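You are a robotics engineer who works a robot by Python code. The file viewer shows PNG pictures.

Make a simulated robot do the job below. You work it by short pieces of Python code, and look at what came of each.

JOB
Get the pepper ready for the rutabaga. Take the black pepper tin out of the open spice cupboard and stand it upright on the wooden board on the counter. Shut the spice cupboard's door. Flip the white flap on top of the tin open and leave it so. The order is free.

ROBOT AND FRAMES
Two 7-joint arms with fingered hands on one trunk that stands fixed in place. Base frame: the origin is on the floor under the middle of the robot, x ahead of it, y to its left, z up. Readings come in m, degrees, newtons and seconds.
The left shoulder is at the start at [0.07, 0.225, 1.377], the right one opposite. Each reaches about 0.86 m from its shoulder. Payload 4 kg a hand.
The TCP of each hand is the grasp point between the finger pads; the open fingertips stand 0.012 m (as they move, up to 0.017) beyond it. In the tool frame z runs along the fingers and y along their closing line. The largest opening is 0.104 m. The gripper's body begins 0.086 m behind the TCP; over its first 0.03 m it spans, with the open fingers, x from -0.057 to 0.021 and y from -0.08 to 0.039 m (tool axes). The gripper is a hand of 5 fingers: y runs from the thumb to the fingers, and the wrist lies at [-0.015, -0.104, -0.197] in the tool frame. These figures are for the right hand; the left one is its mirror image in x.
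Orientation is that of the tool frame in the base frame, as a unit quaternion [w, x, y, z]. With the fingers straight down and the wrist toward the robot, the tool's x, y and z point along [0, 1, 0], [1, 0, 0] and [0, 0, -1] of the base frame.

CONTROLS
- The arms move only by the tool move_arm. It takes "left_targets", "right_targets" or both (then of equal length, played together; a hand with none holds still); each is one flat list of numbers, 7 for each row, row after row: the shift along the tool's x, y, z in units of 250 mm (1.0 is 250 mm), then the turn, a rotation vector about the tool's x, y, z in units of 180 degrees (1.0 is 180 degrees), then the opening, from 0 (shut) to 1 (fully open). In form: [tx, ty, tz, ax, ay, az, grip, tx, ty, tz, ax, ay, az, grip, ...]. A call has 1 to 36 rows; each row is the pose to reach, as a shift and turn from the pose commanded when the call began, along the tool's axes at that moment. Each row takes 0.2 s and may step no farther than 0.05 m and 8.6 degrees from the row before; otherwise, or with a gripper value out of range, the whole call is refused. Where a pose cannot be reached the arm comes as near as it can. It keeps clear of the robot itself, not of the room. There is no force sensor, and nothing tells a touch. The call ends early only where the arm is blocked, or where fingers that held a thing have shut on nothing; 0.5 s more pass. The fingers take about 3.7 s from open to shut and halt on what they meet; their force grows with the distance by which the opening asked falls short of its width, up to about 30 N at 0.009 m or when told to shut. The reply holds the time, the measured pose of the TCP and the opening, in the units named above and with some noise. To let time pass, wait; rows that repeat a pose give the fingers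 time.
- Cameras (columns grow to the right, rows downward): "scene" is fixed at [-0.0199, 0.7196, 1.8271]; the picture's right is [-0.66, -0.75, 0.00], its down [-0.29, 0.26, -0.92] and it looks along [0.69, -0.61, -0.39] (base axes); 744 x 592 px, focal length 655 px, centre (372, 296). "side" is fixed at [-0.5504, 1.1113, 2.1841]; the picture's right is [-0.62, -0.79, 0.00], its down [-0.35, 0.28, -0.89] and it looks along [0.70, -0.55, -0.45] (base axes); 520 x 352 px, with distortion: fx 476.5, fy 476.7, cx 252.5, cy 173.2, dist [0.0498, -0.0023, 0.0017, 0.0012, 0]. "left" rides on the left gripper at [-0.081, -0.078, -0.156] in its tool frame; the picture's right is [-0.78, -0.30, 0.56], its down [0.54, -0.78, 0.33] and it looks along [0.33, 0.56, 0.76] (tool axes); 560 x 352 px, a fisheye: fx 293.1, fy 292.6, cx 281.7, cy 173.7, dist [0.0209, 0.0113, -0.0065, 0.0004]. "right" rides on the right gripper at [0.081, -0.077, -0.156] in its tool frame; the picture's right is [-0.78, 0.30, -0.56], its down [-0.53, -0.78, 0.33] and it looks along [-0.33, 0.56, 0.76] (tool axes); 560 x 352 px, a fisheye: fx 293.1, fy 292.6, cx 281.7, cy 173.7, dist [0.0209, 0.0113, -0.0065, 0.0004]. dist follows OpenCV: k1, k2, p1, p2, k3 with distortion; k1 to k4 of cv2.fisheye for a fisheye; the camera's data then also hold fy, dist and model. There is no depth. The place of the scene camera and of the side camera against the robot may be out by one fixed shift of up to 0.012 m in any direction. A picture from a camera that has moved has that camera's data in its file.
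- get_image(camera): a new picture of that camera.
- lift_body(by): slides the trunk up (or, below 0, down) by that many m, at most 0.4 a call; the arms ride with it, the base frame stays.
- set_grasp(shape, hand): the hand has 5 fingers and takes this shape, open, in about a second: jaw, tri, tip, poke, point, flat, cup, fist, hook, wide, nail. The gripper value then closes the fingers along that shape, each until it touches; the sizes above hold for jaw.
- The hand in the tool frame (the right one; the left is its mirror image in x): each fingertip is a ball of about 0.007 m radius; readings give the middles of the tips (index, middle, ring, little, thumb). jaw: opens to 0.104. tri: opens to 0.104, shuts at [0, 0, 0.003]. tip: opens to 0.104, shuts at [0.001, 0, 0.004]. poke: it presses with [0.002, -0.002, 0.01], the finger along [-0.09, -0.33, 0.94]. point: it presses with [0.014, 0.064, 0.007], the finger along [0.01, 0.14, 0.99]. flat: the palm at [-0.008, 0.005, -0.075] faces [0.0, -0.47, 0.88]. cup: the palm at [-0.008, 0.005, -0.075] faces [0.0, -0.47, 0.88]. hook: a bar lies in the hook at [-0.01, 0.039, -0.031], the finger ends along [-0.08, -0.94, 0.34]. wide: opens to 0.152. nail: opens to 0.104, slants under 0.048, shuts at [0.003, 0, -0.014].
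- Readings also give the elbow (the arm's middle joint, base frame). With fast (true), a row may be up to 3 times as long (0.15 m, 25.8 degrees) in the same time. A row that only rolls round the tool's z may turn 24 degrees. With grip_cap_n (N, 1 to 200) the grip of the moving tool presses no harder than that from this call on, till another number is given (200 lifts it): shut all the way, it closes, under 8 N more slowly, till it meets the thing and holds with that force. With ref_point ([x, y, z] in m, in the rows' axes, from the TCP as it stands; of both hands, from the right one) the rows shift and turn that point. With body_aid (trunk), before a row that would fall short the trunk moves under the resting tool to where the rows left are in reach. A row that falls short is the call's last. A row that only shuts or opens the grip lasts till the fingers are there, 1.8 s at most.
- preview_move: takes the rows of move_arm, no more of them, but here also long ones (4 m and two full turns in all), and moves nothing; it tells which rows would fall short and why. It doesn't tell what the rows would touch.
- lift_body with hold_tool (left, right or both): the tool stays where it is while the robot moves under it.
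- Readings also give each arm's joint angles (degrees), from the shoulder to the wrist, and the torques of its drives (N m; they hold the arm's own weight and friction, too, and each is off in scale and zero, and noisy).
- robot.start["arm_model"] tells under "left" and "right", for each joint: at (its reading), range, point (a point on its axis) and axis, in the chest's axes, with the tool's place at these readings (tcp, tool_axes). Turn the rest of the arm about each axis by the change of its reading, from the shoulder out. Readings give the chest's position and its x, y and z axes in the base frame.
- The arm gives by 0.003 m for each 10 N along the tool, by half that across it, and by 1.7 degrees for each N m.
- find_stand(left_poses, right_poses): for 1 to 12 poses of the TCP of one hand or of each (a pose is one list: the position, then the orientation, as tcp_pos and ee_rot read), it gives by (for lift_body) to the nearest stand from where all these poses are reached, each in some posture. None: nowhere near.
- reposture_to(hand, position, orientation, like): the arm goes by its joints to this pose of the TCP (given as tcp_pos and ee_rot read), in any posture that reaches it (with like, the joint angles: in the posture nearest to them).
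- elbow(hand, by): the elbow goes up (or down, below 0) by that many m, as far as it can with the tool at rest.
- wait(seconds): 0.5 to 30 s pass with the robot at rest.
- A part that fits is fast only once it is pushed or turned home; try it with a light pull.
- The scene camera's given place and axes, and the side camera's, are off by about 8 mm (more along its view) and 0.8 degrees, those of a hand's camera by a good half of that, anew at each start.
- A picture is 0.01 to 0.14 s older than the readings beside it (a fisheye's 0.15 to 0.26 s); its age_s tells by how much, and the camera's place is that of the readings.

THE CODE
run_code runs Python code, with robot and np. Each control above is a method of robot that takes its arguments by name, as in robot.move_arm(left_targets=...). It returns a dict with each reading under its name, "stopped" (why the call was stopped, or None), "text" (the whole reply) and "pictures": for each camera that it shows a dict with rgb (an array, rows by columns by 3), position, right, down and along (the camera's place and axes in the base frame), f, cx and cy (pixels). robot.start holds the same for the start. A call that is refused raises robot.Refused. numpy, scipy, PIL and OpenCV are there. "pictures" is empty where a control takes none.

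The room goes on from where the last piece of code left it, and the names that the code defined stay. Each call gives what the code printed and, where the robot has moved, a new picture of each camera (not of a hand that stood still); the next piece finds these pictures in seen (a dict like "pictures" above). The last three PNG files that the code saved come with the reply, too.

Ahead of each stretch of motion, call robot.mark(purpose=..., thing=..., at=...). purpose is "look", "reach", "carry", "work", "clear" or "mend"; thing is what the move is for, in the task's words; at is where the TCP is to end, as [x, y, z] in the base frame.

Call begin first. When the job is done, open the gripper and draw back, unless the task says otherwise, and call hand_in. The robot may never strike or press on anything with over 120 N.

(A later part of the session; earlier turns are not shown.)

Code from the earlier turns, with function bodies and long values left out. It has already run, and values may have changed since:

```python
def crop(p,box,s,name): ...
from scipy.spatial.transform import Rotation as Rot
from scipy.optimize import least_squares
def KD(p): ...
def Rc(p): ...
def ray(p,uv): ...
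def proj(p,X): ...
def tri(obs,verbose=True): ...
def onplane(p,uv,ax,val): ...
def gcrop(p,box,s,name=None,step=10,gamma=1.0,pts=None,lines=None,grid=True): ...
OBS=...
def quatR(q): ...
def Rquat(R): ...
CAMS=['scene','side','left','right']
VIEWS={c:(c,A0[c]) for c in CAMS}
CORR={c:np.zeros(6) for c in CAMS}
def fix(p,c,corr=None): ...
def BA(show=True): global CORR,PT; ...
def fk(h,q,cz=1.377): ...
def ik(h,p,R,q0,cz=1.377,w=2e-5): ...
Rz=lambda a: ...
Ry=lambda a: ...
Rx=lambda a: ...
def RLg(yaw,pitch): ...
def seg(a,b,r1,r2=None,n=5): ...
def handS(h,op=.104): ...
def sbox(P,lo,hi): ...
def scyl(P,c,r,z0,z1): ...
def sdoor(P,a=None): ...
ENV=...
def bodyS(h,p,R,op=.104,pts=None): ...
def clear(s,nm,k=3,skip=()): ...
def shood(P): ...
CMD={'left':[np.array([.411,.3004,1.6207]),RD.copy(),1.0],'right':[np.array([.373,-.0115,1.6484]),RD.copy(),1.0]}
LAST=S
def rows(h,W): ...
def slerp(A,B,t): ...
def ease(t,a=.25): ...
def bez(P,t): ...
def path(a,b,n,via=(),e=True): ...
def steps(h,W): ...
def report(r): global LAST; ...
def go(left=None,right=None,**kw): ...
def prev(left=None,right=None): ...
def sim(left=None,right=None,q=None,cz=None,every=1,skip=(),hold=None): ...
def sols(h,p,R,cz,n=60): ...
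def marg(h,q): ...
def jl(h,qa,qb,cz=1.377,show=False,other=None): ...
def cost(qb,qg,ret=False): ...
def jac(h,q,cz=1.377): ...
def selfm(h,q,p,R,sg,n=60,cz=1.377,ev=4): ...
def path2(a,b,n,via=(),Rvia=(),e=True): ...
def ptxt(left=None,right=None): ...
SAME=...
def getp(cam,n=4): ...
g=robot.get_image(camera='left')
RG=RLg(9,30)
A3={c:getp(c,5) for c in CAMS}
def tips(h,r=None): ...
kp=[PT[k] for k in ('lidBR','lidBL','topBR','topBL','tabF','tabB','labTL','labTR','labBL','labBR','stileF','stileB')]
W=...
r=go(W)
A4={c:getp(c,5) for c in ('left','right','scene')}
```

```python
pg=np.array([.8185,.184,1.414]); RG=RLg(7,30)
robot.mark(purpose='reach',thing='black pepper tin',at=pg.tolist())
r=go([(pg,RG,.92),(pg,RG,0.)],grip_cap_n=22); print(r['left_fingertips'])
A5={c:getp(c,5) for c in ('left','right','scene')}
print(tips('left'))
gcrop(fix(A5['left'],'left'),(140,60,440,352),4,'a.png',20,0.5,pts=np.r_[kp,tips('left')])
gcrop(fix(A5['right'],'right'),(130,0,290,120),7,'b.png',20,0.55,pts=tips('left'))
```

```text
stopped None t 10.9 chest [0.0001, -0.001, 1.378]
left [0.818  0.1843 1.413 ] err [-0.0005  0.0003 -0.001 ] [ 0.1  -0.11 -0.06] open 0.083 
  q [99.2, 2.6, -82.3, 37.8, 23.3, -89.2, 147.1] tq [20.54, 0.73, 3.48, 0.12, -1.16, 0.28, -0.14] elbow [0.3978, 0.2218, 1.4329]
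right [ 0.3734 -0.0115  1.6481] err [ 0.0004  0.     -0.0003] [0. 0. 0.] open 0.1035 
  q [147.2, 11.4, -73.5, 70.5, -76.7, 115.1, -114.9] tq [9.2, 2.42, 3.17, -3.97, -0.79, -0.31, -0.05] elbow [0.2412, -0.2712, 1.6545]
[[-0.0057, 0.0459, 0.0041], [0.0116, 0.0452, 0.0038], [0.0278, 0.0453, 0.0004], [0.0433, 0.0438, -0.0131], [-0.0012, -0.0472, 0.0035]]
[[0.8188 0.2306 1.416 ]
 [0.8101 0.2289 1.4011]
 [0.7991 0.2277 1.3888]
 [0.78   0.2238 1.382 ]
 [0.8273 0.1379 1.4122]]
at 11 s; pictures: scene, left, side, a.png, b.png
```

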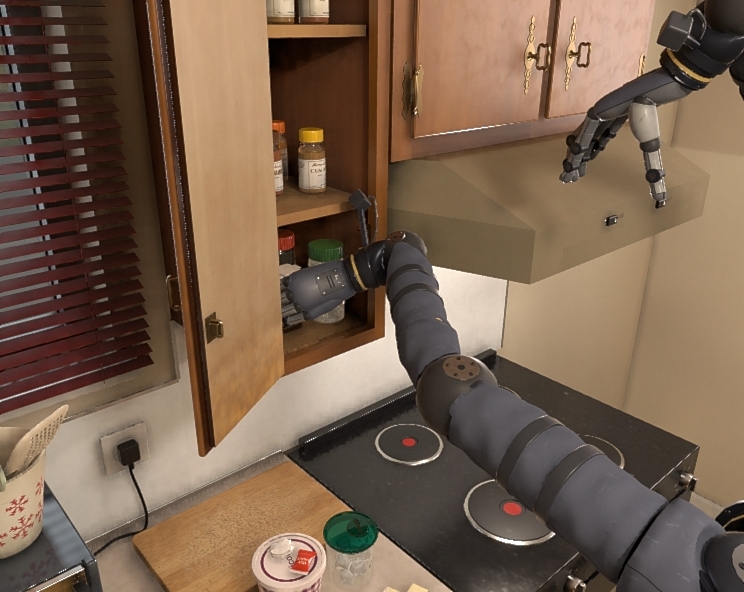

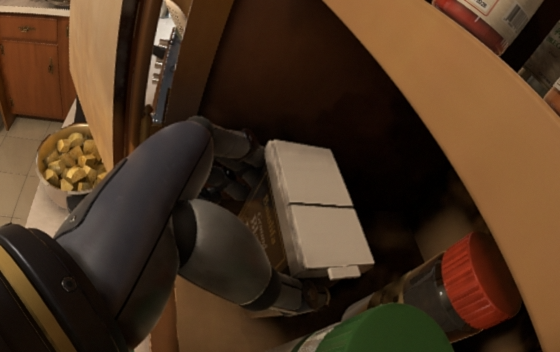

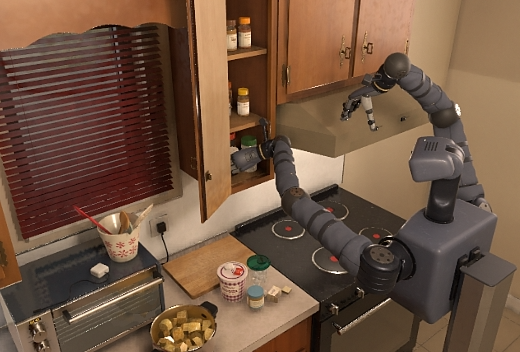

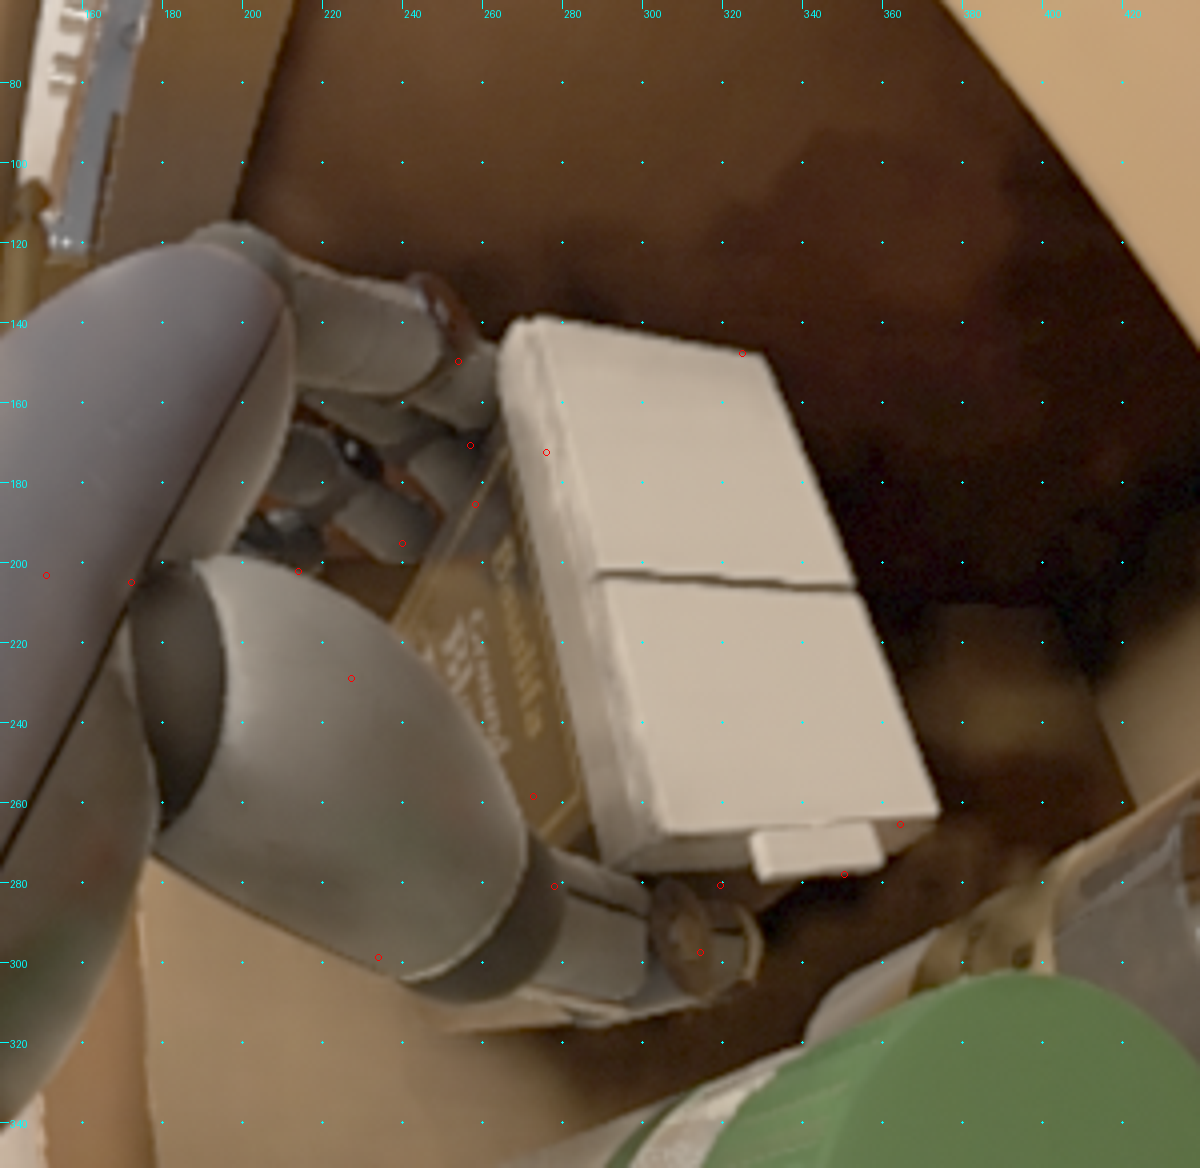

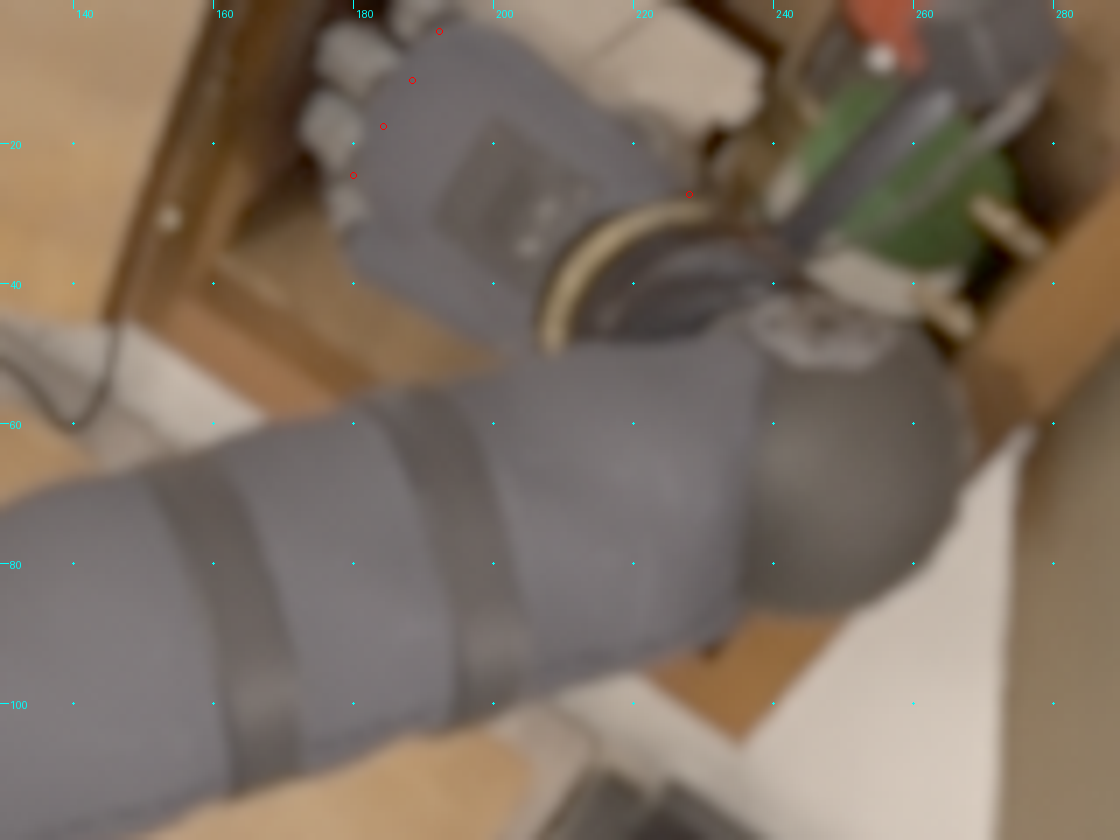

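```python
# tin model: origin at middle of lid top, X front->back, Y tab->left
TM={'topBL':(.0212,.0425,0),'topBR':(.0212,-.0425,0),'topFL':(-.0212,.0425,0),'topFR':(-.0212,-.0425,0),'hingeF':(-.0212,-.0067,0),'hingeB':(.0212,-.0067,0),'tabF':(-.009,-.0487,-.0005),'tabB':(.009,-.0487,-.0005)}
VIEWS['L3']=('left',A3['left']); VIEWS['L4']=('left',A4['left'])
OBS['topBL'].update(L3=(362.5,150),L4=(331.3,149)); OBS['topBR'].update(L3=(403,252),L4=(369.7,266.5))
OBS['topFL']={'L2':(388.5,134.7),'L3':(314,139.5),'L4':(275,138.5)}; OBS['topFR']={'L2':(434,215.6),'L3':(348.5,252.5),'L4':(298.3,268.8)}
OBS['hingeF'].update(L3=(332.5,197.2),L4=(287.5,204)); OBS['hingeB']={'L2':(441.5,181.5),'L3':(383.5,202.7),'L4':(352,209.8)}
OBS['tabF'].update(L3=(367.5,263),L4=(323.7,282)); OBS['tabB'].update(L3=(392.3,262.3),L4=(355,280.5))
OBS['lidBR'].update(L3=(333,263)); OBS['lidBL'].update(L3=(301.5,149.5)); OBS['labTR'].update(L3=(325.3,245)); OBS['labTL'].update(L3=(305,169))
SAME+=[(2,['topBR','topBL','topFL','topFR','hingeB','hingeF'],.0004)]
BA(False)
for c in CAMS: print(c,CORR[c][:3],np.degrees(CORR[c][3:]))
for k in list(TM)+['lidBR','lidBL','labBL','labBR','frameBRi','stileF','boardFL','boardBL','boardFR','tub','counterFR','doorBi','doorHi']: print(k,PT[k])
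ENV.pop('tin')
R0r=np.array([[0,1,0],[0,0,1],[1,0,0.]]).T
THUMB=np.array([-.0004,-.0596,.0017])
def Rflip(yt,al,be,ga): return Rz(yt+90+al)@Ry(be)@Rx(ga)@R0r
hold=(np.array([.60,.14,1.42]),RLg(-42,30),0.)
Wout=path2(CMD['left'],hold,16,via=[(.80,.178,1.432),(.72,.165,1.425),(.68,.15,1.42)],Rvia=[RLg(9,30),RLg(9,30),RLg(-12,30)])
print(steps('left',Wout),ptxt(Wout)); qh=sim([(p,R,.8) for p,R,g in Wout],every=2)
```

```text
scene [-0.0066  0.001   0.0017] [ 0.2355  0.5403 -0.1408]
side [-0.0196  0.0018  0.0071] [ 0.0571 -0.062   0.4693]
left [-0.0009 -0.0001 -0.0006] [-0.2367 -0.4621  0.4019]
right [-0.0001 -0.0017  0.0022] [ 0.1961 -0.0267  0.4477]
topBL [0.8419 0.227  1.451 ]
topBR [0.838  0.1402 1.4512]
topFL [0.799  0.2275 1.4508]
topFR [0.7956 0.1411 1.4513]
hingeF [0.7972 0.1772 1.4511]
hingeB [0.8395 0.1771 1.4509]
tabF [0.8064 0.1341 1.4519]
tabB [0.8248 0.1335 1.4519]
lidBR [0.794  0.1405 1.4385]
lidBL [0.7939 0.2278 1.4388]
labBL [0.7948 0.2134 1.3598]
labBR [0.7936 0.1545 1.3606]
frameBRi [0.7312 0.0439 1.3458]
stileF [0.7321 0.2414 1.3462]
boardFL [0.7388 0.4221 0.939 ]
boardBL [0.9872 0.4193 0.9389]
boardFR [0.7327 0.0711 0.9393]
tub [0.6626 0.2864 1.0386]
counterFR [0.4219 0.0543 0.9226]
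doorBi [0.6037 0.4208 1.3499]
doorHi [0.7022 0.2519 1.3474]
(np.float64(0.0216852800819145), np.float64(7.694396219135794)) every row is in reach
0 self 0.196 fore index 
  left [0.818 0.184 1.415] q[ 99   2 -82  37  23 -89 147] e0.000 el[0.4  0.22 1.43] [(0.0076, 'wallL', 'middle'), (0.0081, 'stileL', 'ring')]
2 self 0.191 fore index 
  left [0.809 0.181 1.42 ] q[100   3 -82  41  24 -92 148] e0.000 el[0.4  0.22 1.44] [(0.0057, 'stileL', 'middle'), (0.01, 'salt', 'thumb')]
4 self 0.18 fore index 
  left [0.783 0.176 1.424] q[100   8 -82  53  24 -99 150] e0.000 el[0.39 0.25 1.44] [(0.0057, 'stileL', 'middle'), (0.0104, 'salt', 'thumb')]
6 self 0.158 wrist index 
  left [0.748 0.168 1.425] q[  99   15  -81   69   25 -105  152] e0.000 el[0.39 0.29 1.43] [(0.0124, 'door', 'middle'), (0.0141, 'stileL', 'middle')]
8 self 0.133 wrist index 
  left [0.709 0.16  1.424] q[  98   22  -79   85   27 -107  152] e0.000 el[0.38 0.33 1.43] [(0.0233, 'door', 'middle'), (0.0299, 'stileL', 'index')]
10 self 0.13 wrist index 
  left [0.669 0.151 1.422] q[  97   31  -76  101   31 -103  149] e0.000 el[0.36 0.38 1.42] [(0.0438, 'door', 'index'), (0.0565, 'stileL', 'index')]
12 self 0.126 cam index 
  left [0.628 0.144 1.42 ] q[ 95  41 -72 114  37 -93 143] e0.000 el[0.33 0.43 1.41] [(0.0712, 'door', 'index'), (0.0881, 'stileL', 'index')]
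14 self 0.134 cam index 
  left [0.603 0.14  1.42 ] q[ 94  47 -70 120  41 -85 138] e0.000 el[0.31 0.46 1.4 ] [(0.0885, 'door', 'middle'), (0.1086, 'cfloor', 'middle')]
15 self 0.135 cam index 
  left [0.6  0.14 1.42] q[ 94  48 -69 120  42 -84 137] e0.000 el[0.3  0.46 1.4 ] [(0.0908, 'door', 'middle'), (0.1107, 'cfloor', 'middle')]
at 11 s; pictures: scene, side
```

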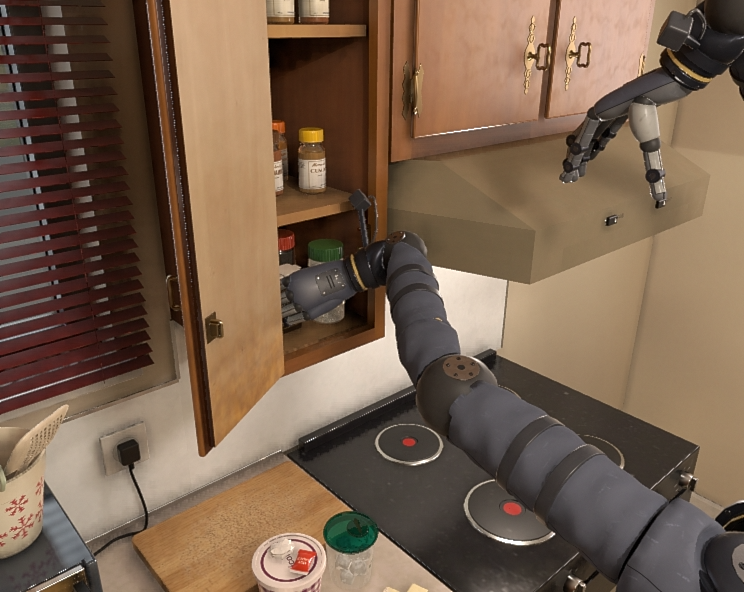

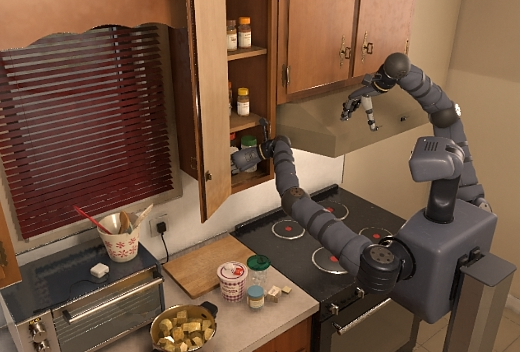

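```python
def thumbpose(X,R,g=1.): return (np.array(X)-R@THUMB,R,g)
for hz in (1.42,1.36):
  for al,be,ga in [(0,15,0),(10,25,0),(10,20,30),(10,20,-30),(0,35,0)]:
    R=Rflip(-48,al,be,ga); tp=thumbpose([.559,.103,hz+.026],R); tp2=thumbpose([.559+.04,.103+.036,hz+.07],R)
    W=path(CMD['right'],tp,14)+path(tp,tp2,3); q=np.array(LAST['right_joint angles'])
    for w in W[:14]: q,e=ik('right',w[0],w[1],q)
    print(hz,al,be,ga,np.round(q),round(e,3),np.round(fk('right',q)[2][3],2),ptxt(right=W))
```

```text
1.42 0 15 0 [  50.  -10.  -26.  110. -164.   44. -172.] 0.002 [ 0.33 -0.16  1.18] right hand would fall short: row 11, 12, 13, 14, 15, 16, 17 (row 11: joint 5 at its end (1 is at the shoulder); short by 0.012 m and 4.0 degrees; the last pose is in reach with the trunk moved by -0.05 m; with body_aid the robot l
1.42 10 25 0 [  91.   25.  -70.  104. -164.   28. -108.] 0.0 [ 0.38 -0.35  1.39] right hand would fall short: row 12, 13, 14, 15, 16, 17 (row 12: the arm would meet the other arm; short by 0.013 m and 4.0 degrees; the last pose is in reach with the trunk moved by -0.05 m; with body_aid the robot looks for a pl
1.42 10 20 30 [  53.   -9.  -23.  107. -164.   55. -145.] 0.012 [ 0.34 -0.17  1.2 ] right hand would fall short: row 12, 13, 14, 15, 16, 17 (row 12: the arm would meet the other arm; short by 0.015 m and 4.0 degrees; the last pose is in reach with the trunk moved by -0.05 m; with body_aid the robot looks for a pl
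1.42 10 20 -30 [  94.   27.  -76.  101. -153.    6. -140.] 0.0 [ 0.37 -0.36  1.4 ] right hand would fall short: row 12, 13, 14, 15, 16, 17 (row 12: the arm would meet the other arm; short by 0.011 m and 4.0 degrees; the last pose is in reach with the trunk moved by -0.05 m; with body_aid the robot looks for a pl
1.42 0 35 0 [ 104.   22.  -80.  103. -154.   42. -105.] 0.0 [ 0.37 -0.33  1.46] right hand would fall short: row 12, 13, 14, 15, 16, 17 (row 12: the arm would meet the other arm; short by 0.015 m and 3.0 degrees; the last pose is in reach with the trunk moved by -0.05 m; with body_aid the robot looks for a pl
1.36 0 15 0 [  42.   -5.  -30.  111. -164.   36. -172.] 0.004 [ 0.3  -0.19  1.14] right hand would fall short: row 11, 12, 13, 14, 15, 16, 17 (row 11: joint 5 at its end (1 is at the shoulder); short by 0.029 m and 8.0 degrees; the last pose is in reach with the trunk moved by -0.1 m; with body_aid the robot lo
1.36 10 25 0 [  73.   22.  -60.  107. -164.   29. -125.] 0.0 [ 0.37 -0.33  1.29] right hand would fall short: row 11, 12, 13, 14, 15, 16, 17 (row 11: the arm would meet the other arm; short by 0.026 m and 7.0 degrees; the last pose is in reach with the trunk moved by -0.1 m; with body_aid the robot looks for a
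1.36 10 20 30 [  37.  -23.  -14.  110. -164.   51. -168.] 0.008 [ 0.27 -0.09  1.15] right hand would fall short: row 10, 11, 12, 13, 14, 15, 16, 17 (row 10: the arm would meet the other arm; short by 0.014 m and 3.0 degrees; the last pose is in reach with the trunk moved by -0.1 m; with body_aid the robot looks f
1.36 10 20 -30 [  83.   27.  -74.  104. -164.    6. -139.] 0.0 [ 0.37 -0.36  1.35] right hand would fall short: row 11, 12, 13, 14, 15, 16, 17 (row 11: the arm would meet the other arm; short by 0.01 m and 3.0 degrees; the last pose is in reach with the trunk moved by -0.1 m; with body_aid the robot looks for a 
1.36 0 35 0 [  94.   23.  -79.  106. -164.   43. -104.] 0.0 [ 0.38 -0.33  1.4 ] right hand would fall short: row 10, 11, 12, 13, 14, 15, 16, 17 (row 10: the arm would meet the other arm; short by 0.018 m and 4.0 degrees; the last pose is in reach with the trunk moved by -0.1 m; with body_aid the robot looks f
at 11 s; pictures: scene, side
```

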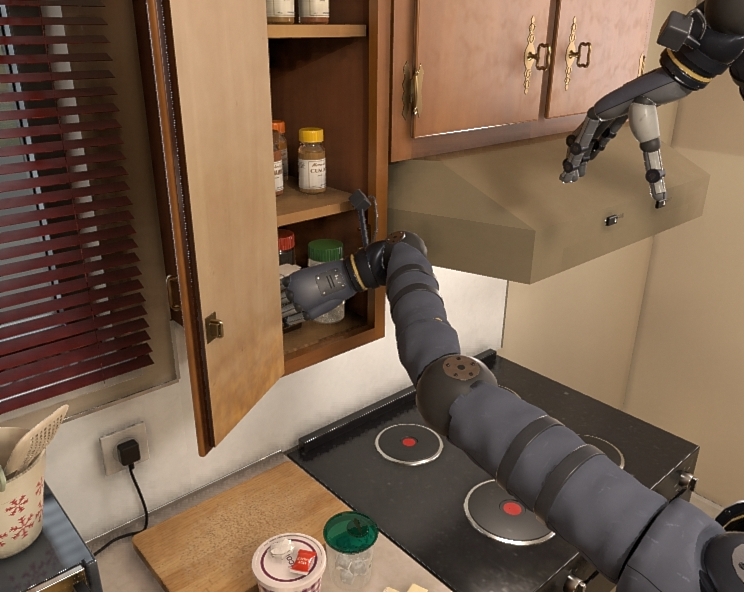

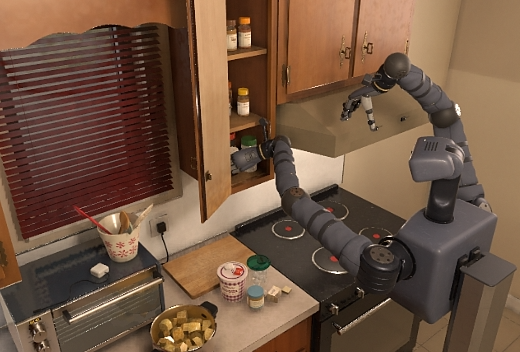

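```python
for hp,hy in [((.60,.14,1.42),-42),((.61,.13,1.42),-50)]:
  hold=(np.array(hp),RLg(hy,30),0.); yt=hy-6
  Wo=path2(CMD['left'],hold,10,via=[(.80,.178,1.432),(.72,.165,1.425),(.68,.15,1.42)],Rvia=[RLg(9,30),RLg(9,30),RLg(-12,30)])
  T=lambda v:hold[0]+[0,0,.038]+Rz(yt)@np.array(v)
  for al,be,ga in [(10,30,0),(10,30,-20),(0,30,-20),(0,25,-35),(20,30,-20),(0,40,0)]:
    R=Rflip(yt,al,be,ga); tp=thumbpose(T([0,-.0515,-.012]),R); tp1=thumbpose(T([0,-.048,.01]),R); tp2=thumbpose(T([0,0,.03]),R)
    W=path(CMD['right'],tp,14,via=[(.42,-.03,1.46)])+[tp1,tp2]; q=np.array(LAST['right_joint angles'])
    for w in W[:14]: q,e=ik('right',w[0],w[1],q)
    print(hy,al,be,ga,np.round(q),round(e,3),np.round(fk('right',q)[2][3],2),ptxt(left=Wo+[hold]*16,right=[tuple(CMD['right'])]*10+W)[:200])
```

```text
-42 10 30 0 [  97.   24.  -75.  101. -154.   28. -112.] 0.0 [ 0.38 -0.34  1.42] every row is in reach
-42 10 30 -20 [ 102.   25.  -81.   98. -135.   13. -140.] 0.0 [ 0.37 -0.35  1.44] every row is in reach
-42 0 30 -20 [ 101.   23.  -79.  102. -153.   28. -124.] 0.0 [ 0.37 -0.34  1.44] every row is in reach
-42 0 25 -35 [ 101.   25.  -81.  103. -153.   18. -138.] 0.0 [ 0.37 -0.35  1.44] every row is in reach
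-42 20 30 -20 [ 118.   25. -105.   92. -118.  -13. -144.] 0.0 [ 0.34 -0.35  1.52] every row is in reach
-42 0 40 0 [ 107.   21.  -81.   99. -144.   42. -112.] 0.0 [ 0.37 -0.32  1.47] every row is in reach
-50 10 30 0 [ 100.   24.  -79.  103. -162.   38. -102.] 0.0 [ 0.37 -0.34  1.43] every row is in reach
-50 10 30 -20 [ 101.   24.  -79.  101. -150.   24. -128.] 0.0 [ 0.37 -0.34  1.44] every row is in reach
-50 0 30 -20 [ 105.   22.  -83.  103. -160.   38. -115.] 0.0 [ 0.37 -0.33  1.46] every row is in reach
-50 0 25 -35 [ 103.   23.  -82.  104. -161.   28. -129.] 0.0 [ 0.37 -0.34  1.45] every row is in reach
-50 20 30 -20 [ 105.   26.  -85.   96. -128.    7. -145.] 0.0 [ 0.36 -0.35  1.46] every row is in reach
-50 0 40 0 [ 110.   19.  -85.   99. -148.   50. -103.] 0.0 [ 0.37 -0.31  1.49] every row is in reach
at 11 s; pictures: scene, side
```

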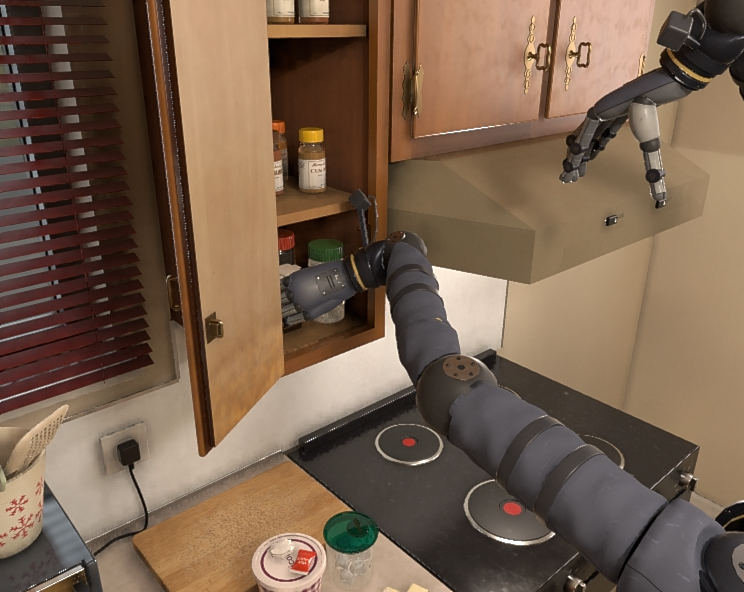

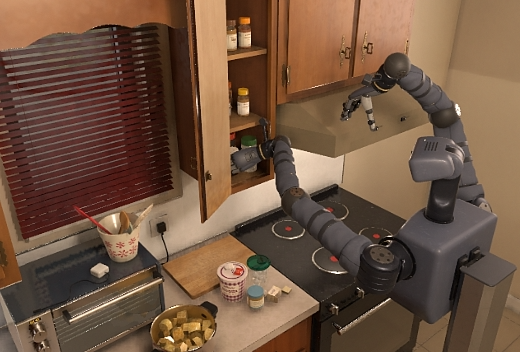

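```python
GR={'p':np.array(LAST['left_tcp_pos']),'R':quatR(LAST['left_ee_rot'])}
hold=(np.array([.60,.14,1.42]),RLg(-42,30),0.)
Wout=path2(CMD['left'],hold,16,via=[(.808,.178,1.436),(.72,.165,1.425),(.68,.15,1.42)],Rvia=[RLg(9,30),RLg(9,30),RLg(-12,30)])
robot.mark(purpose='carry',thing='black pepper tin',at=[.60,.14,1.27])
r=go(Wout); print(r['left_fingertips'])
A6={c:getp(c,5) for c in CAMS}
gcrop(A6['left'],(200,110,420,330),5,'a.png',10,0.7)
```

```text
stopped None t 14.6 chest [0.0006, 0.0004, 1.3781]
left [0.6001 0.1412 1.4198] err [ 0.0001  0.0012 -0.0002] [-0.17  0.01  0.07] open 0.0831 
  q [94.6, 48.5, -70.2, 120.3, 42.4, -83.1, 137.7] tq [13.2, 0.78, 6.77, -0.94, -1.14, 0.48, -0.07] elbow [0.3001, 0.4596, 1.4028]
right [ 0.3734 -0.011   1.648 ] err [ 0.0004  0.0005 -0.0004] [0. 0. 0.] open 0.1035 
  q [147.1, 11.4, -73.5, 70.6, -76.7, 115.1, -114.8] tq [9.24, 2.66, 3.39, -3.92, -0.81, -0.26, -0.04] elbow [0.2412, -0.2712, 1.6545]
[[-0.0057, 0.0459, 0.0041], [0.0116, 0.0452, 0.0038], [0.0278, 0.0453, 0.0004], [0.0433, 0.0438, -0.0131], [0.001, -0.0478, 0.0041]]
at 15 s; pictures: scene, left, side, a.png
```

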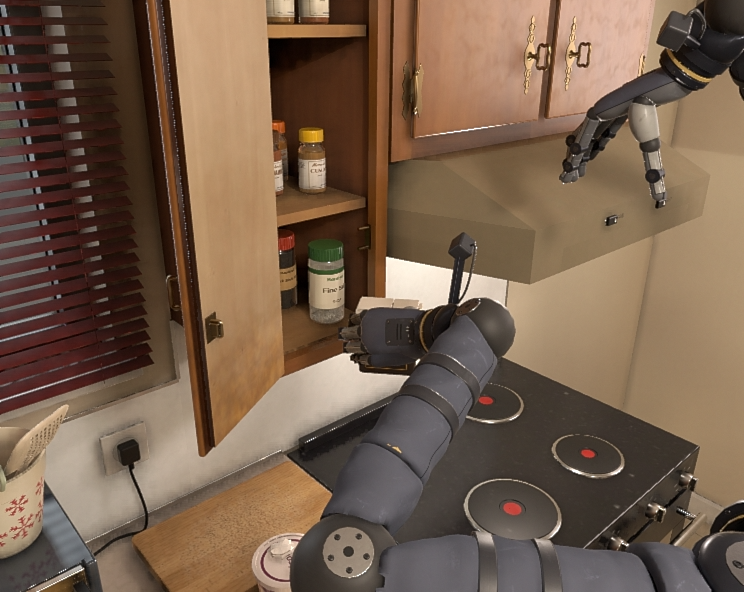

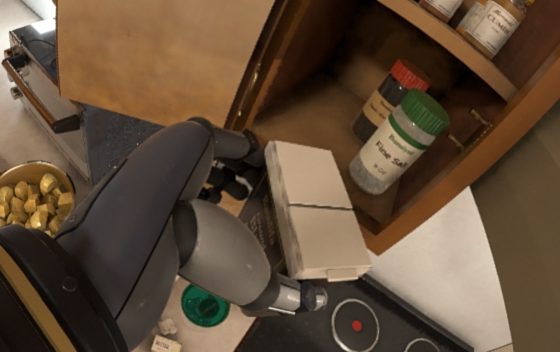

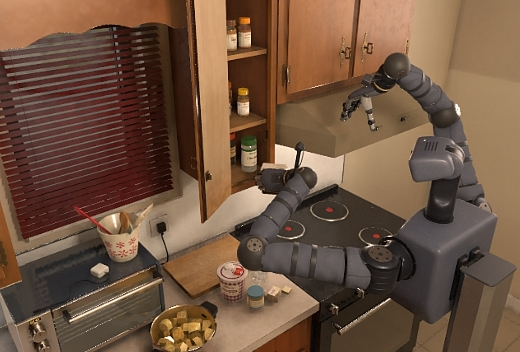

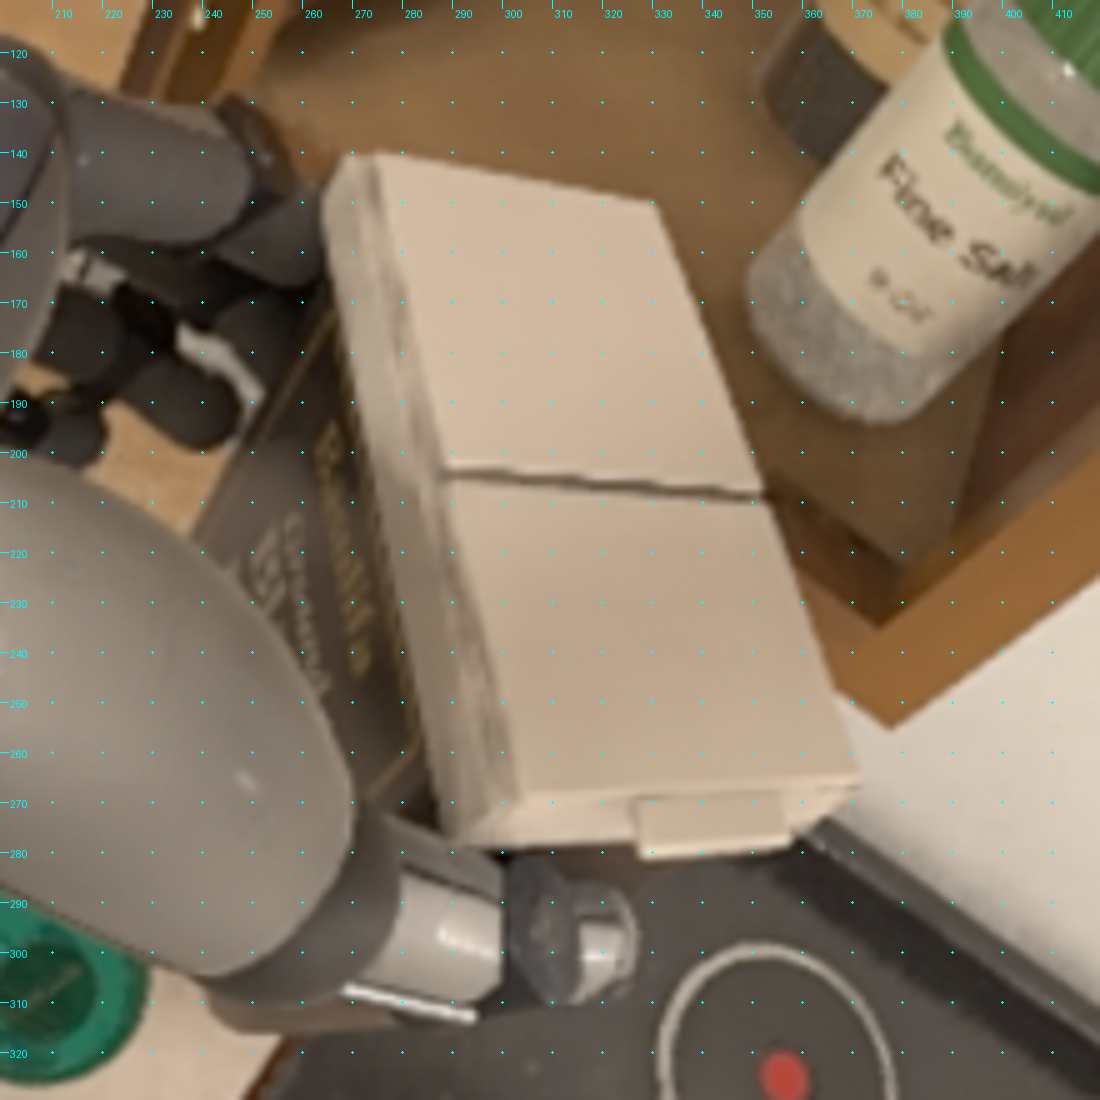

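```python
robot.mark(purpose='carry',thing='black pepper tin',at=[.60,.14,1.27])
r=robot.lift_body(by=-0.15)
for h in CMD: CMD[h][0]=CMD[h][0]+[0,0,-.15]
report(r); print(r['left_fingertips'])
A7={c:getp(c,6) for c in CAMS}
gcrop(A7['left'],(200,110,420,330),5,'a.png',10,0.7)
gcrop(A7['right'],(60,0,330,200),5,'b.png',10,0.7)
gcrop(A7['scene'],(300,320,560,500),5,'c.png',10,0.7)
```

```text
stopped None t 17.0 chest [0.0003, -0.0008, 1.2272]
left [0.5992 0.1407 1.2704] err [-0.0008  0.0007  0.0004] [-0.17  0.01  0.07] open 0.083 
  q [94.8, 48.4, -70.2, 120.2, 42.6, -83.2, 137.7] tq [13.15, 0.72, 6.42, -0.96, -1.13, 0.46, -0.09] elbow [0.3006, 0.4593, 1.2514]
right [ 0.3736 -0.0115  1.4996] err [0.0006 0.     0.0012] [0. 0. 0.] open 0.1035 
  q [147.3, 11.2, -73.4, 70.1, -76.8, 115.3, -115.1] tq [8.6, 3.15, 3.18, -3.68, -0.73, -0.35, -0.02] elbow [0.2425, -0.272, 1.5053]
[[-0.0057, 0.0459, 0.0041], [0.0116, 0.0452, 0.0038], [0.0278, 0.0453, 0.0004], [0.0433, 0.0438, -0.0131], [0.001, -0.0478, 0.0041]]
at 17 s; pictures: scene, right, left, side, a.png, b.png, c.png
```

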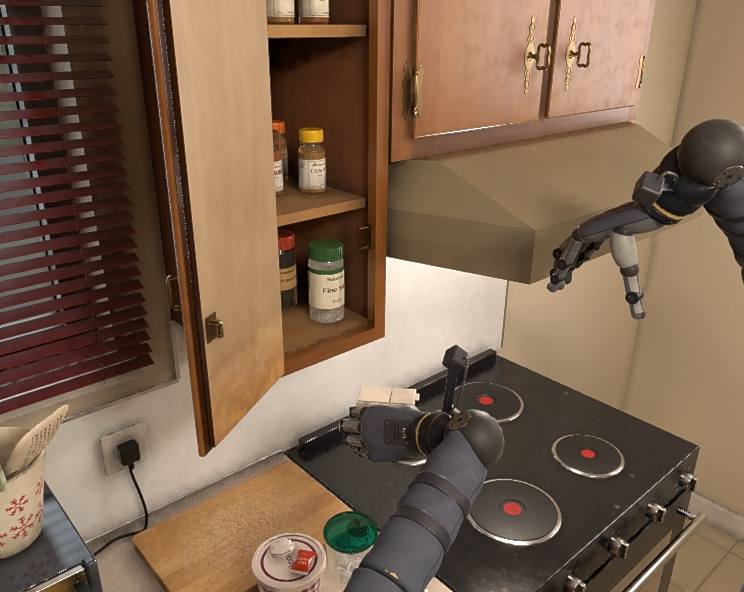

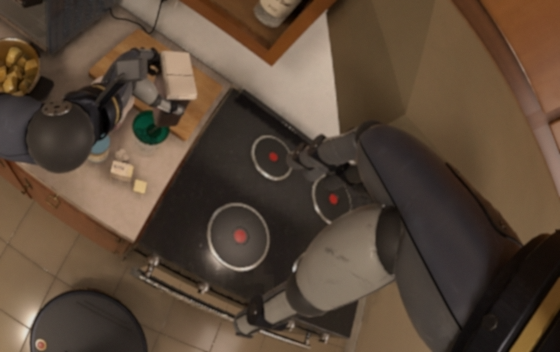

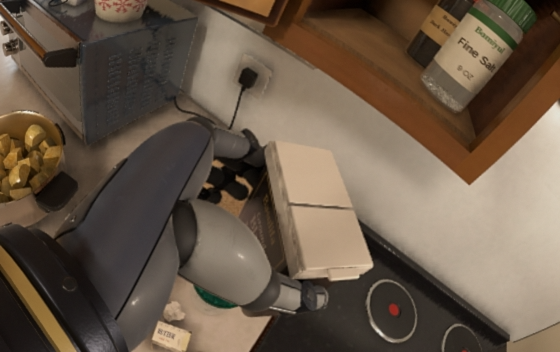

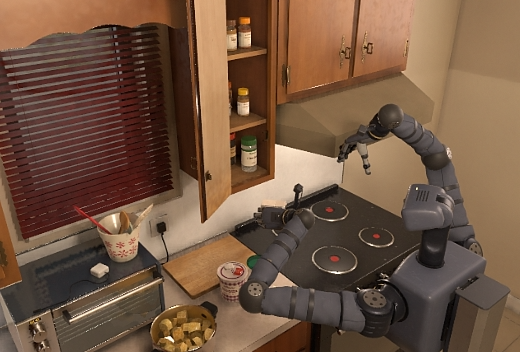

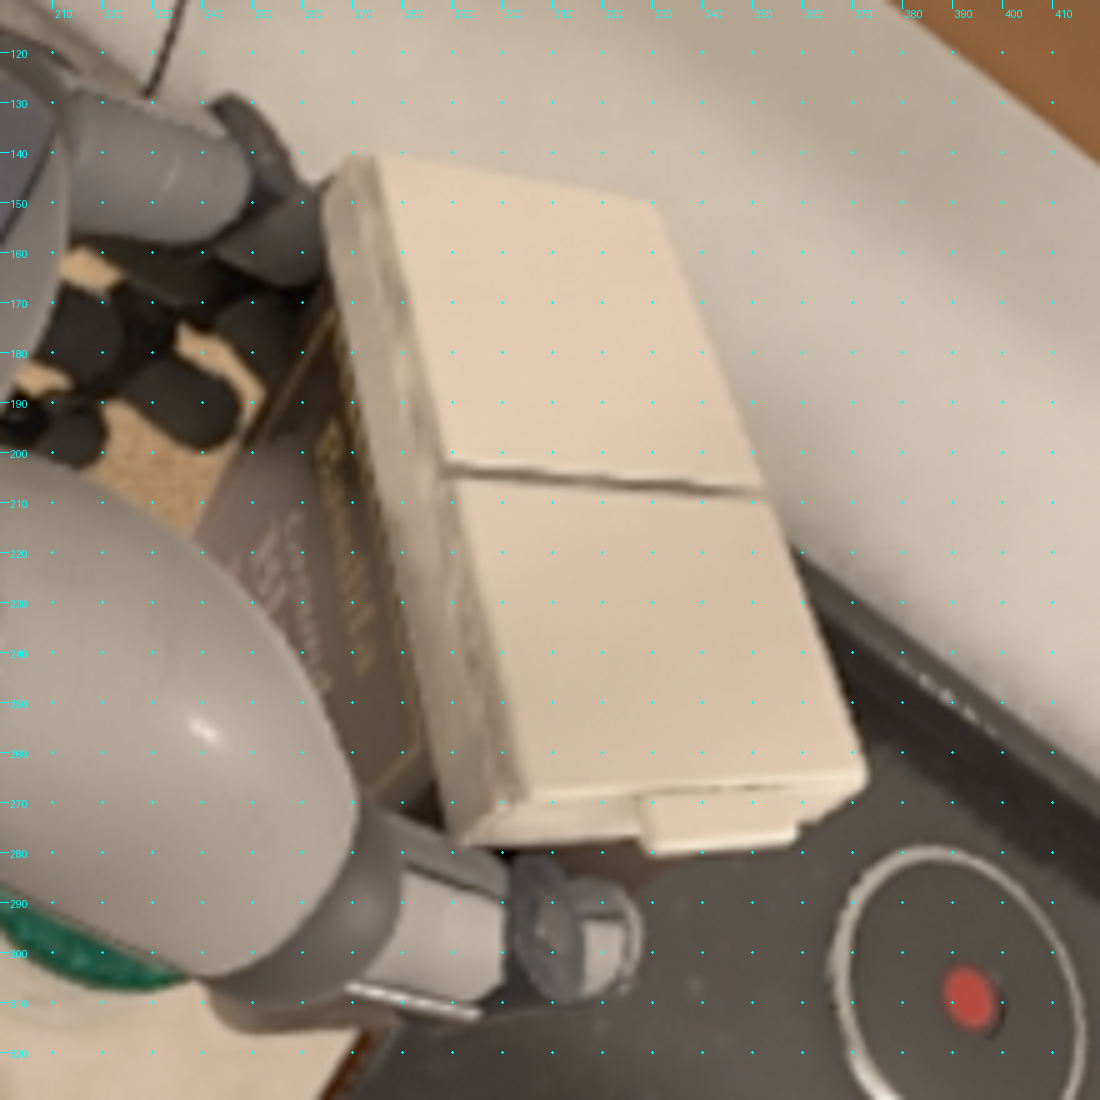

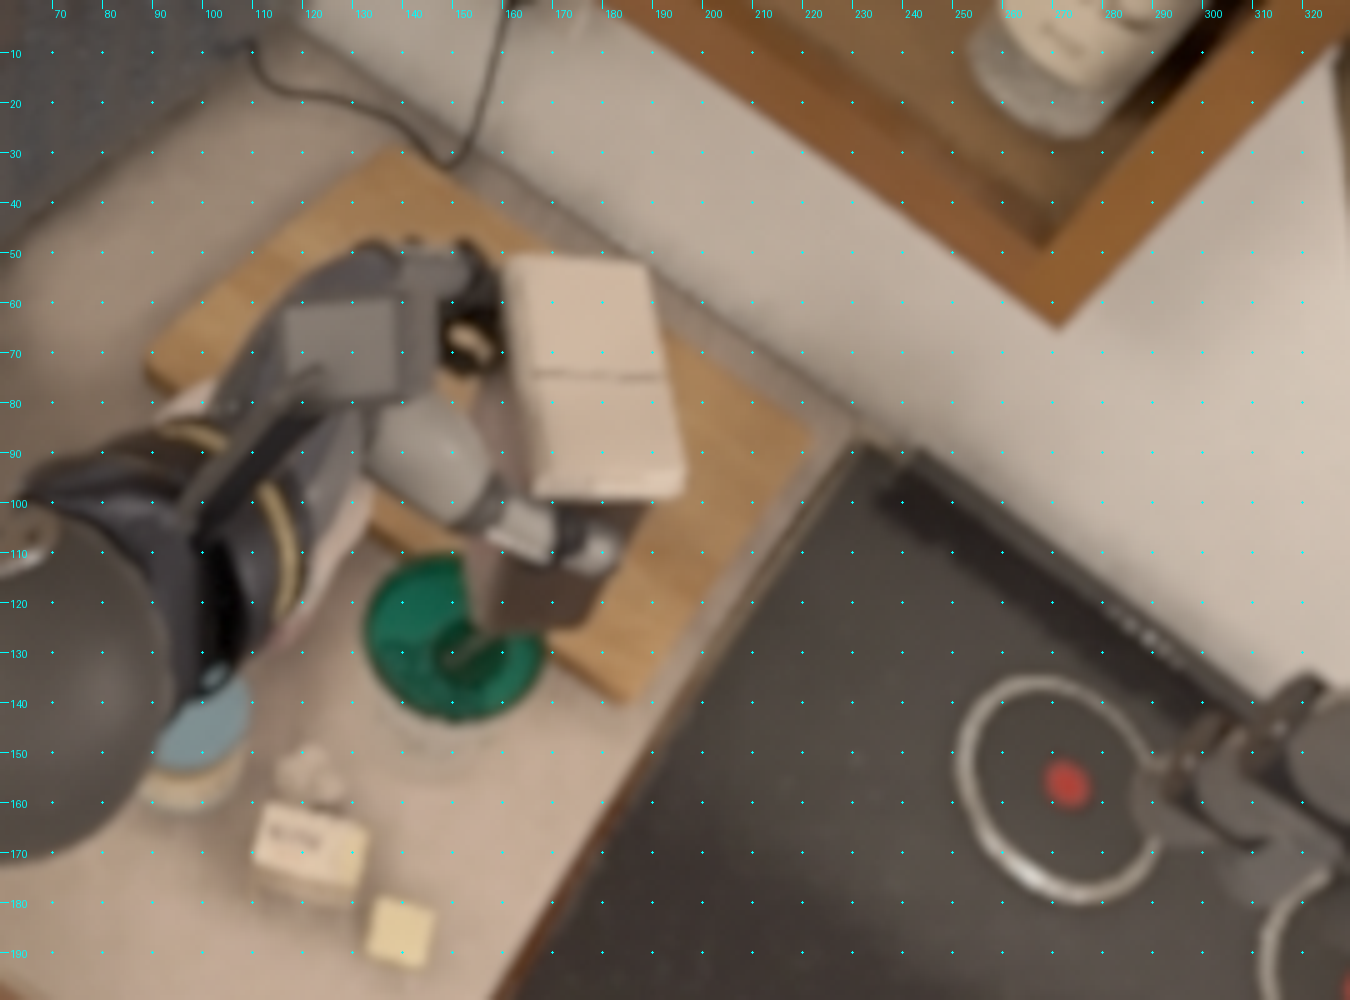

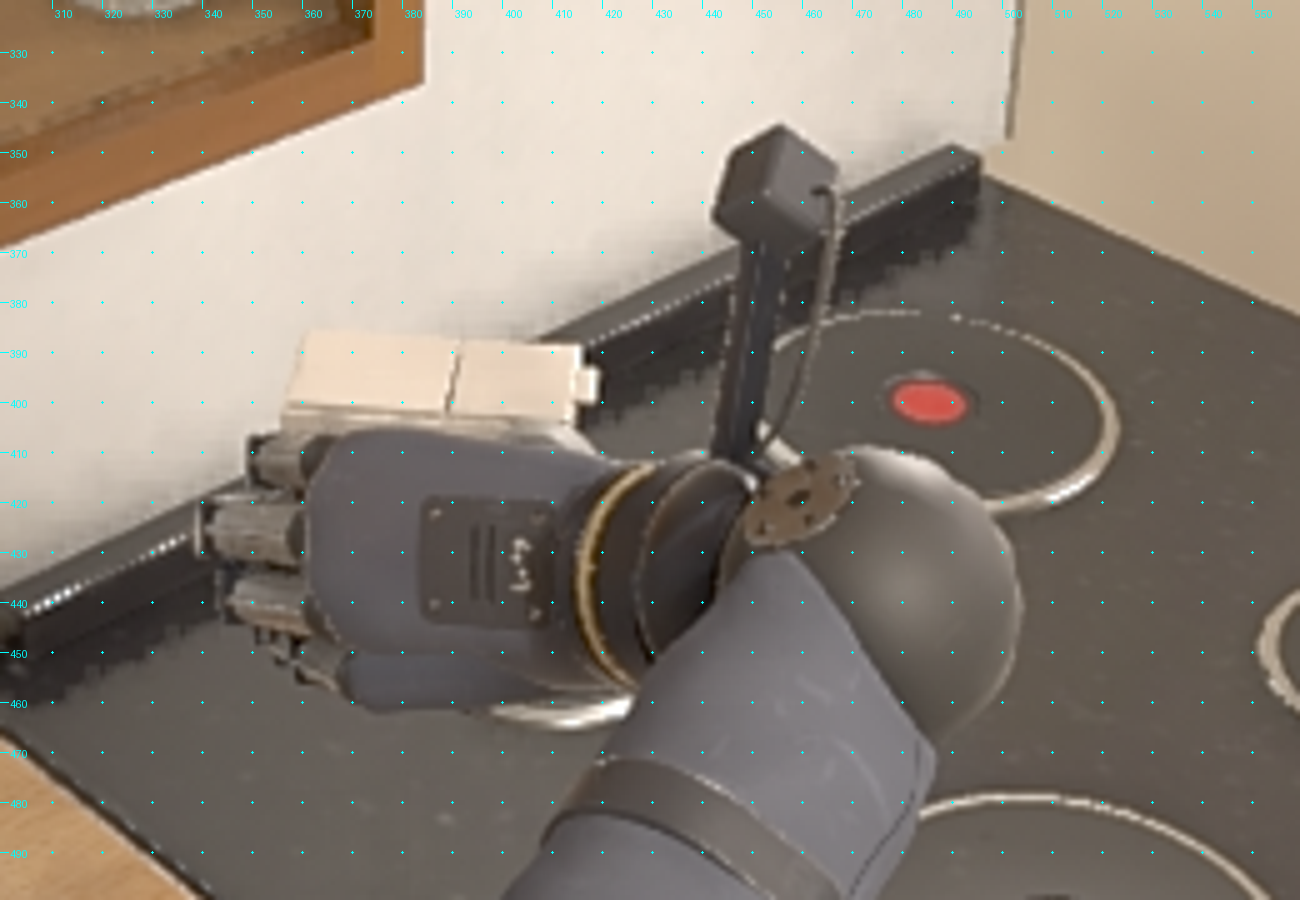

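```python
TM={'topBL':(.0212,.043,0),'topBR':(.0212,-.043,0),'topFL':(-.0212,.043,0),'topFR':(-.0212,-.043,0),'hingeF':(-.0212,-.0068,0),'hingeB':(.0212,-.0068,0),'tabF':(-.0095,-.0497,0),'tabB':(.0095,-.0497,0),
    'lidBR':(-.0225,-.0437,-.0128),'lidBL':(-.0225,.0437,-.0128)}
def tinfit(obs,p0,R0):
    def f(x):
        R=Rot.from_rotvec(x[3:]).as_matrix()@R0
        return np.concatenate([w*(proj(p,[p0+x[:3]+R@np.array(TM[k]) for k in o])-np.array(list(o.values()))).ravel() for p,o,w in obs])
    o=least_squares(f,np.zeros(6),x_scale=.01); R=Rot.from_rotvec(o.x[3:]).as_matrix()@R0
    print('tin',p0+o.x[:3],'ypr',Rot.from_matrix(R).as_euler('ZYX',degrees=True).round(1),'rms',np.sqrt(np.mean(o.fun**2)).round(2)); return p0+o.x[:3],R
F7={c:fix(A7[c],c) for c in CAMS}
oL={'topFL':(275,140),'topBL':(331,149.7),'topBR':(373,262.5),'topFR':(305,267.8),'hingeF':(290,203.2),'hingeB':(353.3,208.3),'tabF':(331.5,278.5),'tabB':(359.5,275.5),'lidBR':(290,279)}
oS={'topFL':(356,400.3),'topBL':(360.7,385.5),'topBR':(416,388.3),'topFR':(414,403.3),'hingeF':(389.3,402),'hingeB':(391.8,387),'tabF':(418.7,399),'tabB':(419.5,392.8)}
oR={'topFL':(162.5,50),'topBL':(188.5,52),'topBR':(197,93),'hingeF':(166,74),'hingeB':(193,75.3)}
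p0=np.array([.6,.14,1.307])
tinfit([(fix(A4['left'],'left'),{k:OBS[k]['L4'] for k in TM if 'L4' in OBS[k]},1)],np.array([.817,.184,1.451]),np.eye(3))
tinfit([(F7['left'],oL,1)],p0,Rz(-46)); tinfit([(F7['scene'],oS,1),(F7['right'],oR,1)],p0,Rz(-46))
TP,TR=tinfit([(F7['left'],oL,1),(F7['scene'],oS,1),(F7['right'],oR,1)],p0,Rz(-46))
yt=Rot.from_matrix(TR).as_euler('ZYX',degrees=True)[0]
T=lambda v:TP+TR@np.array(v)
RF=Rflip(yt,6,28,-15); THUMB=np.array([0,-.0387,.003])
tp=thumbpose(T([0,-.075,-.013]),RF,.6)
W=path(CMD['right'],tp,14,via=[(.41,-.03,1.37)])
print(steps('right',W),ptxt(right=W)); q=sim(right=W,every=2,hold=(CMD['left'][0],CMD['left'][1],.8))
```

```text
tin [0.8197 0.1843 1.4498] ypr [-2.3 -1.   1.2] rms 0.41
tin [0.6007 0.1361 1.3064] ypr [-49.9  -0.5  -1. ] rms 0.77
tin [0.6002 0.1384 1.3114] ypr [-49.8  -1.3  -1.7] rms 0.54
tin [0.5997 0.1366 1.3082] ypr [-50.   -0.7  -1.2] rms 1.37
(np.float64(0.031317322392585396), np.float64(8.07369611317767)) every row is in reach
0 self 0.134 cam index 
  right [ 0.374 -0.012  1.495] q[ 147   12  -73   72  -77  114 -115] e0.000 el[ 0.24 -0.28  1.5 ] [(0.057, 'hood', 'middle'), (0.2651, 'upper', 'middle')]
2 self 0.122 cam index 
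  right [ 0.384 -0.014  1.468] q[ 143   19  -71   86  -81  106 -113] e0.000 el[ 0.26 -0.31  1.49] [(0.0496, 'hood', 'ring'), (0.2663, 'upper', 'middle')]
4 self 0.101 cam index 
  right [ 0.405 -0.008  1.427] q[ 136   27  -70  105  -91   92 -112] e0.000 el[ 0.28 -0.36  1.45] [(0.0351, 'hood', 'little'), (0.266, 'stileR', 'ring')]
6 self 0.078 cam index 
  right [0.435 0.009 1.392] q[ 127   33  -71  118 -106   77 -113] e0.000 el[ 0.3  -0.39  1.4 ] [(0.0381, 'hood', 'little'), (0.2405, 'stileR', 'ring')]
8 self 0.056 cam index 
  right [0.471 0.037 1.364] q[ 115   36  -73  123 -126   60 -114] e0.000 el[ 0.32 -0.4   1.35] [(0.0402, 'hood', 'palm'), (0.2119, 'stileR', 'ring')]
10 self 0.04 cam index 
  right [0.514 0.075 1.342] q[ 102   34  -75  119 -147   42 -118] e0.000 el[ 0.35 -0.39  1.29] [(0.0483, 'hood', 'palm'), (0.1803, 'stileR', 'little')]
12 self 0.027 thumb thumb 
  right [0.542 0.102 1.332] q[  95   31  -75  112 -157   29 -120] e0.000 el[ 0.36 -0.38  1.26] [(0.0597, 'hood', 'palm'), (0.1576, 'cfloor', 'ring')]
13 self 0.021 thumb thumb 
  right [0.545 0.106 1.331] q[  94   30  -74  111 -158   28 -121] e0.000 el[ 0.36 -0.37  1.25] [(0.0612, 'hood', 'palm'), (0.1545, 'cfloor', 'ring')]
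at 17 s; pictures: scene, side
```

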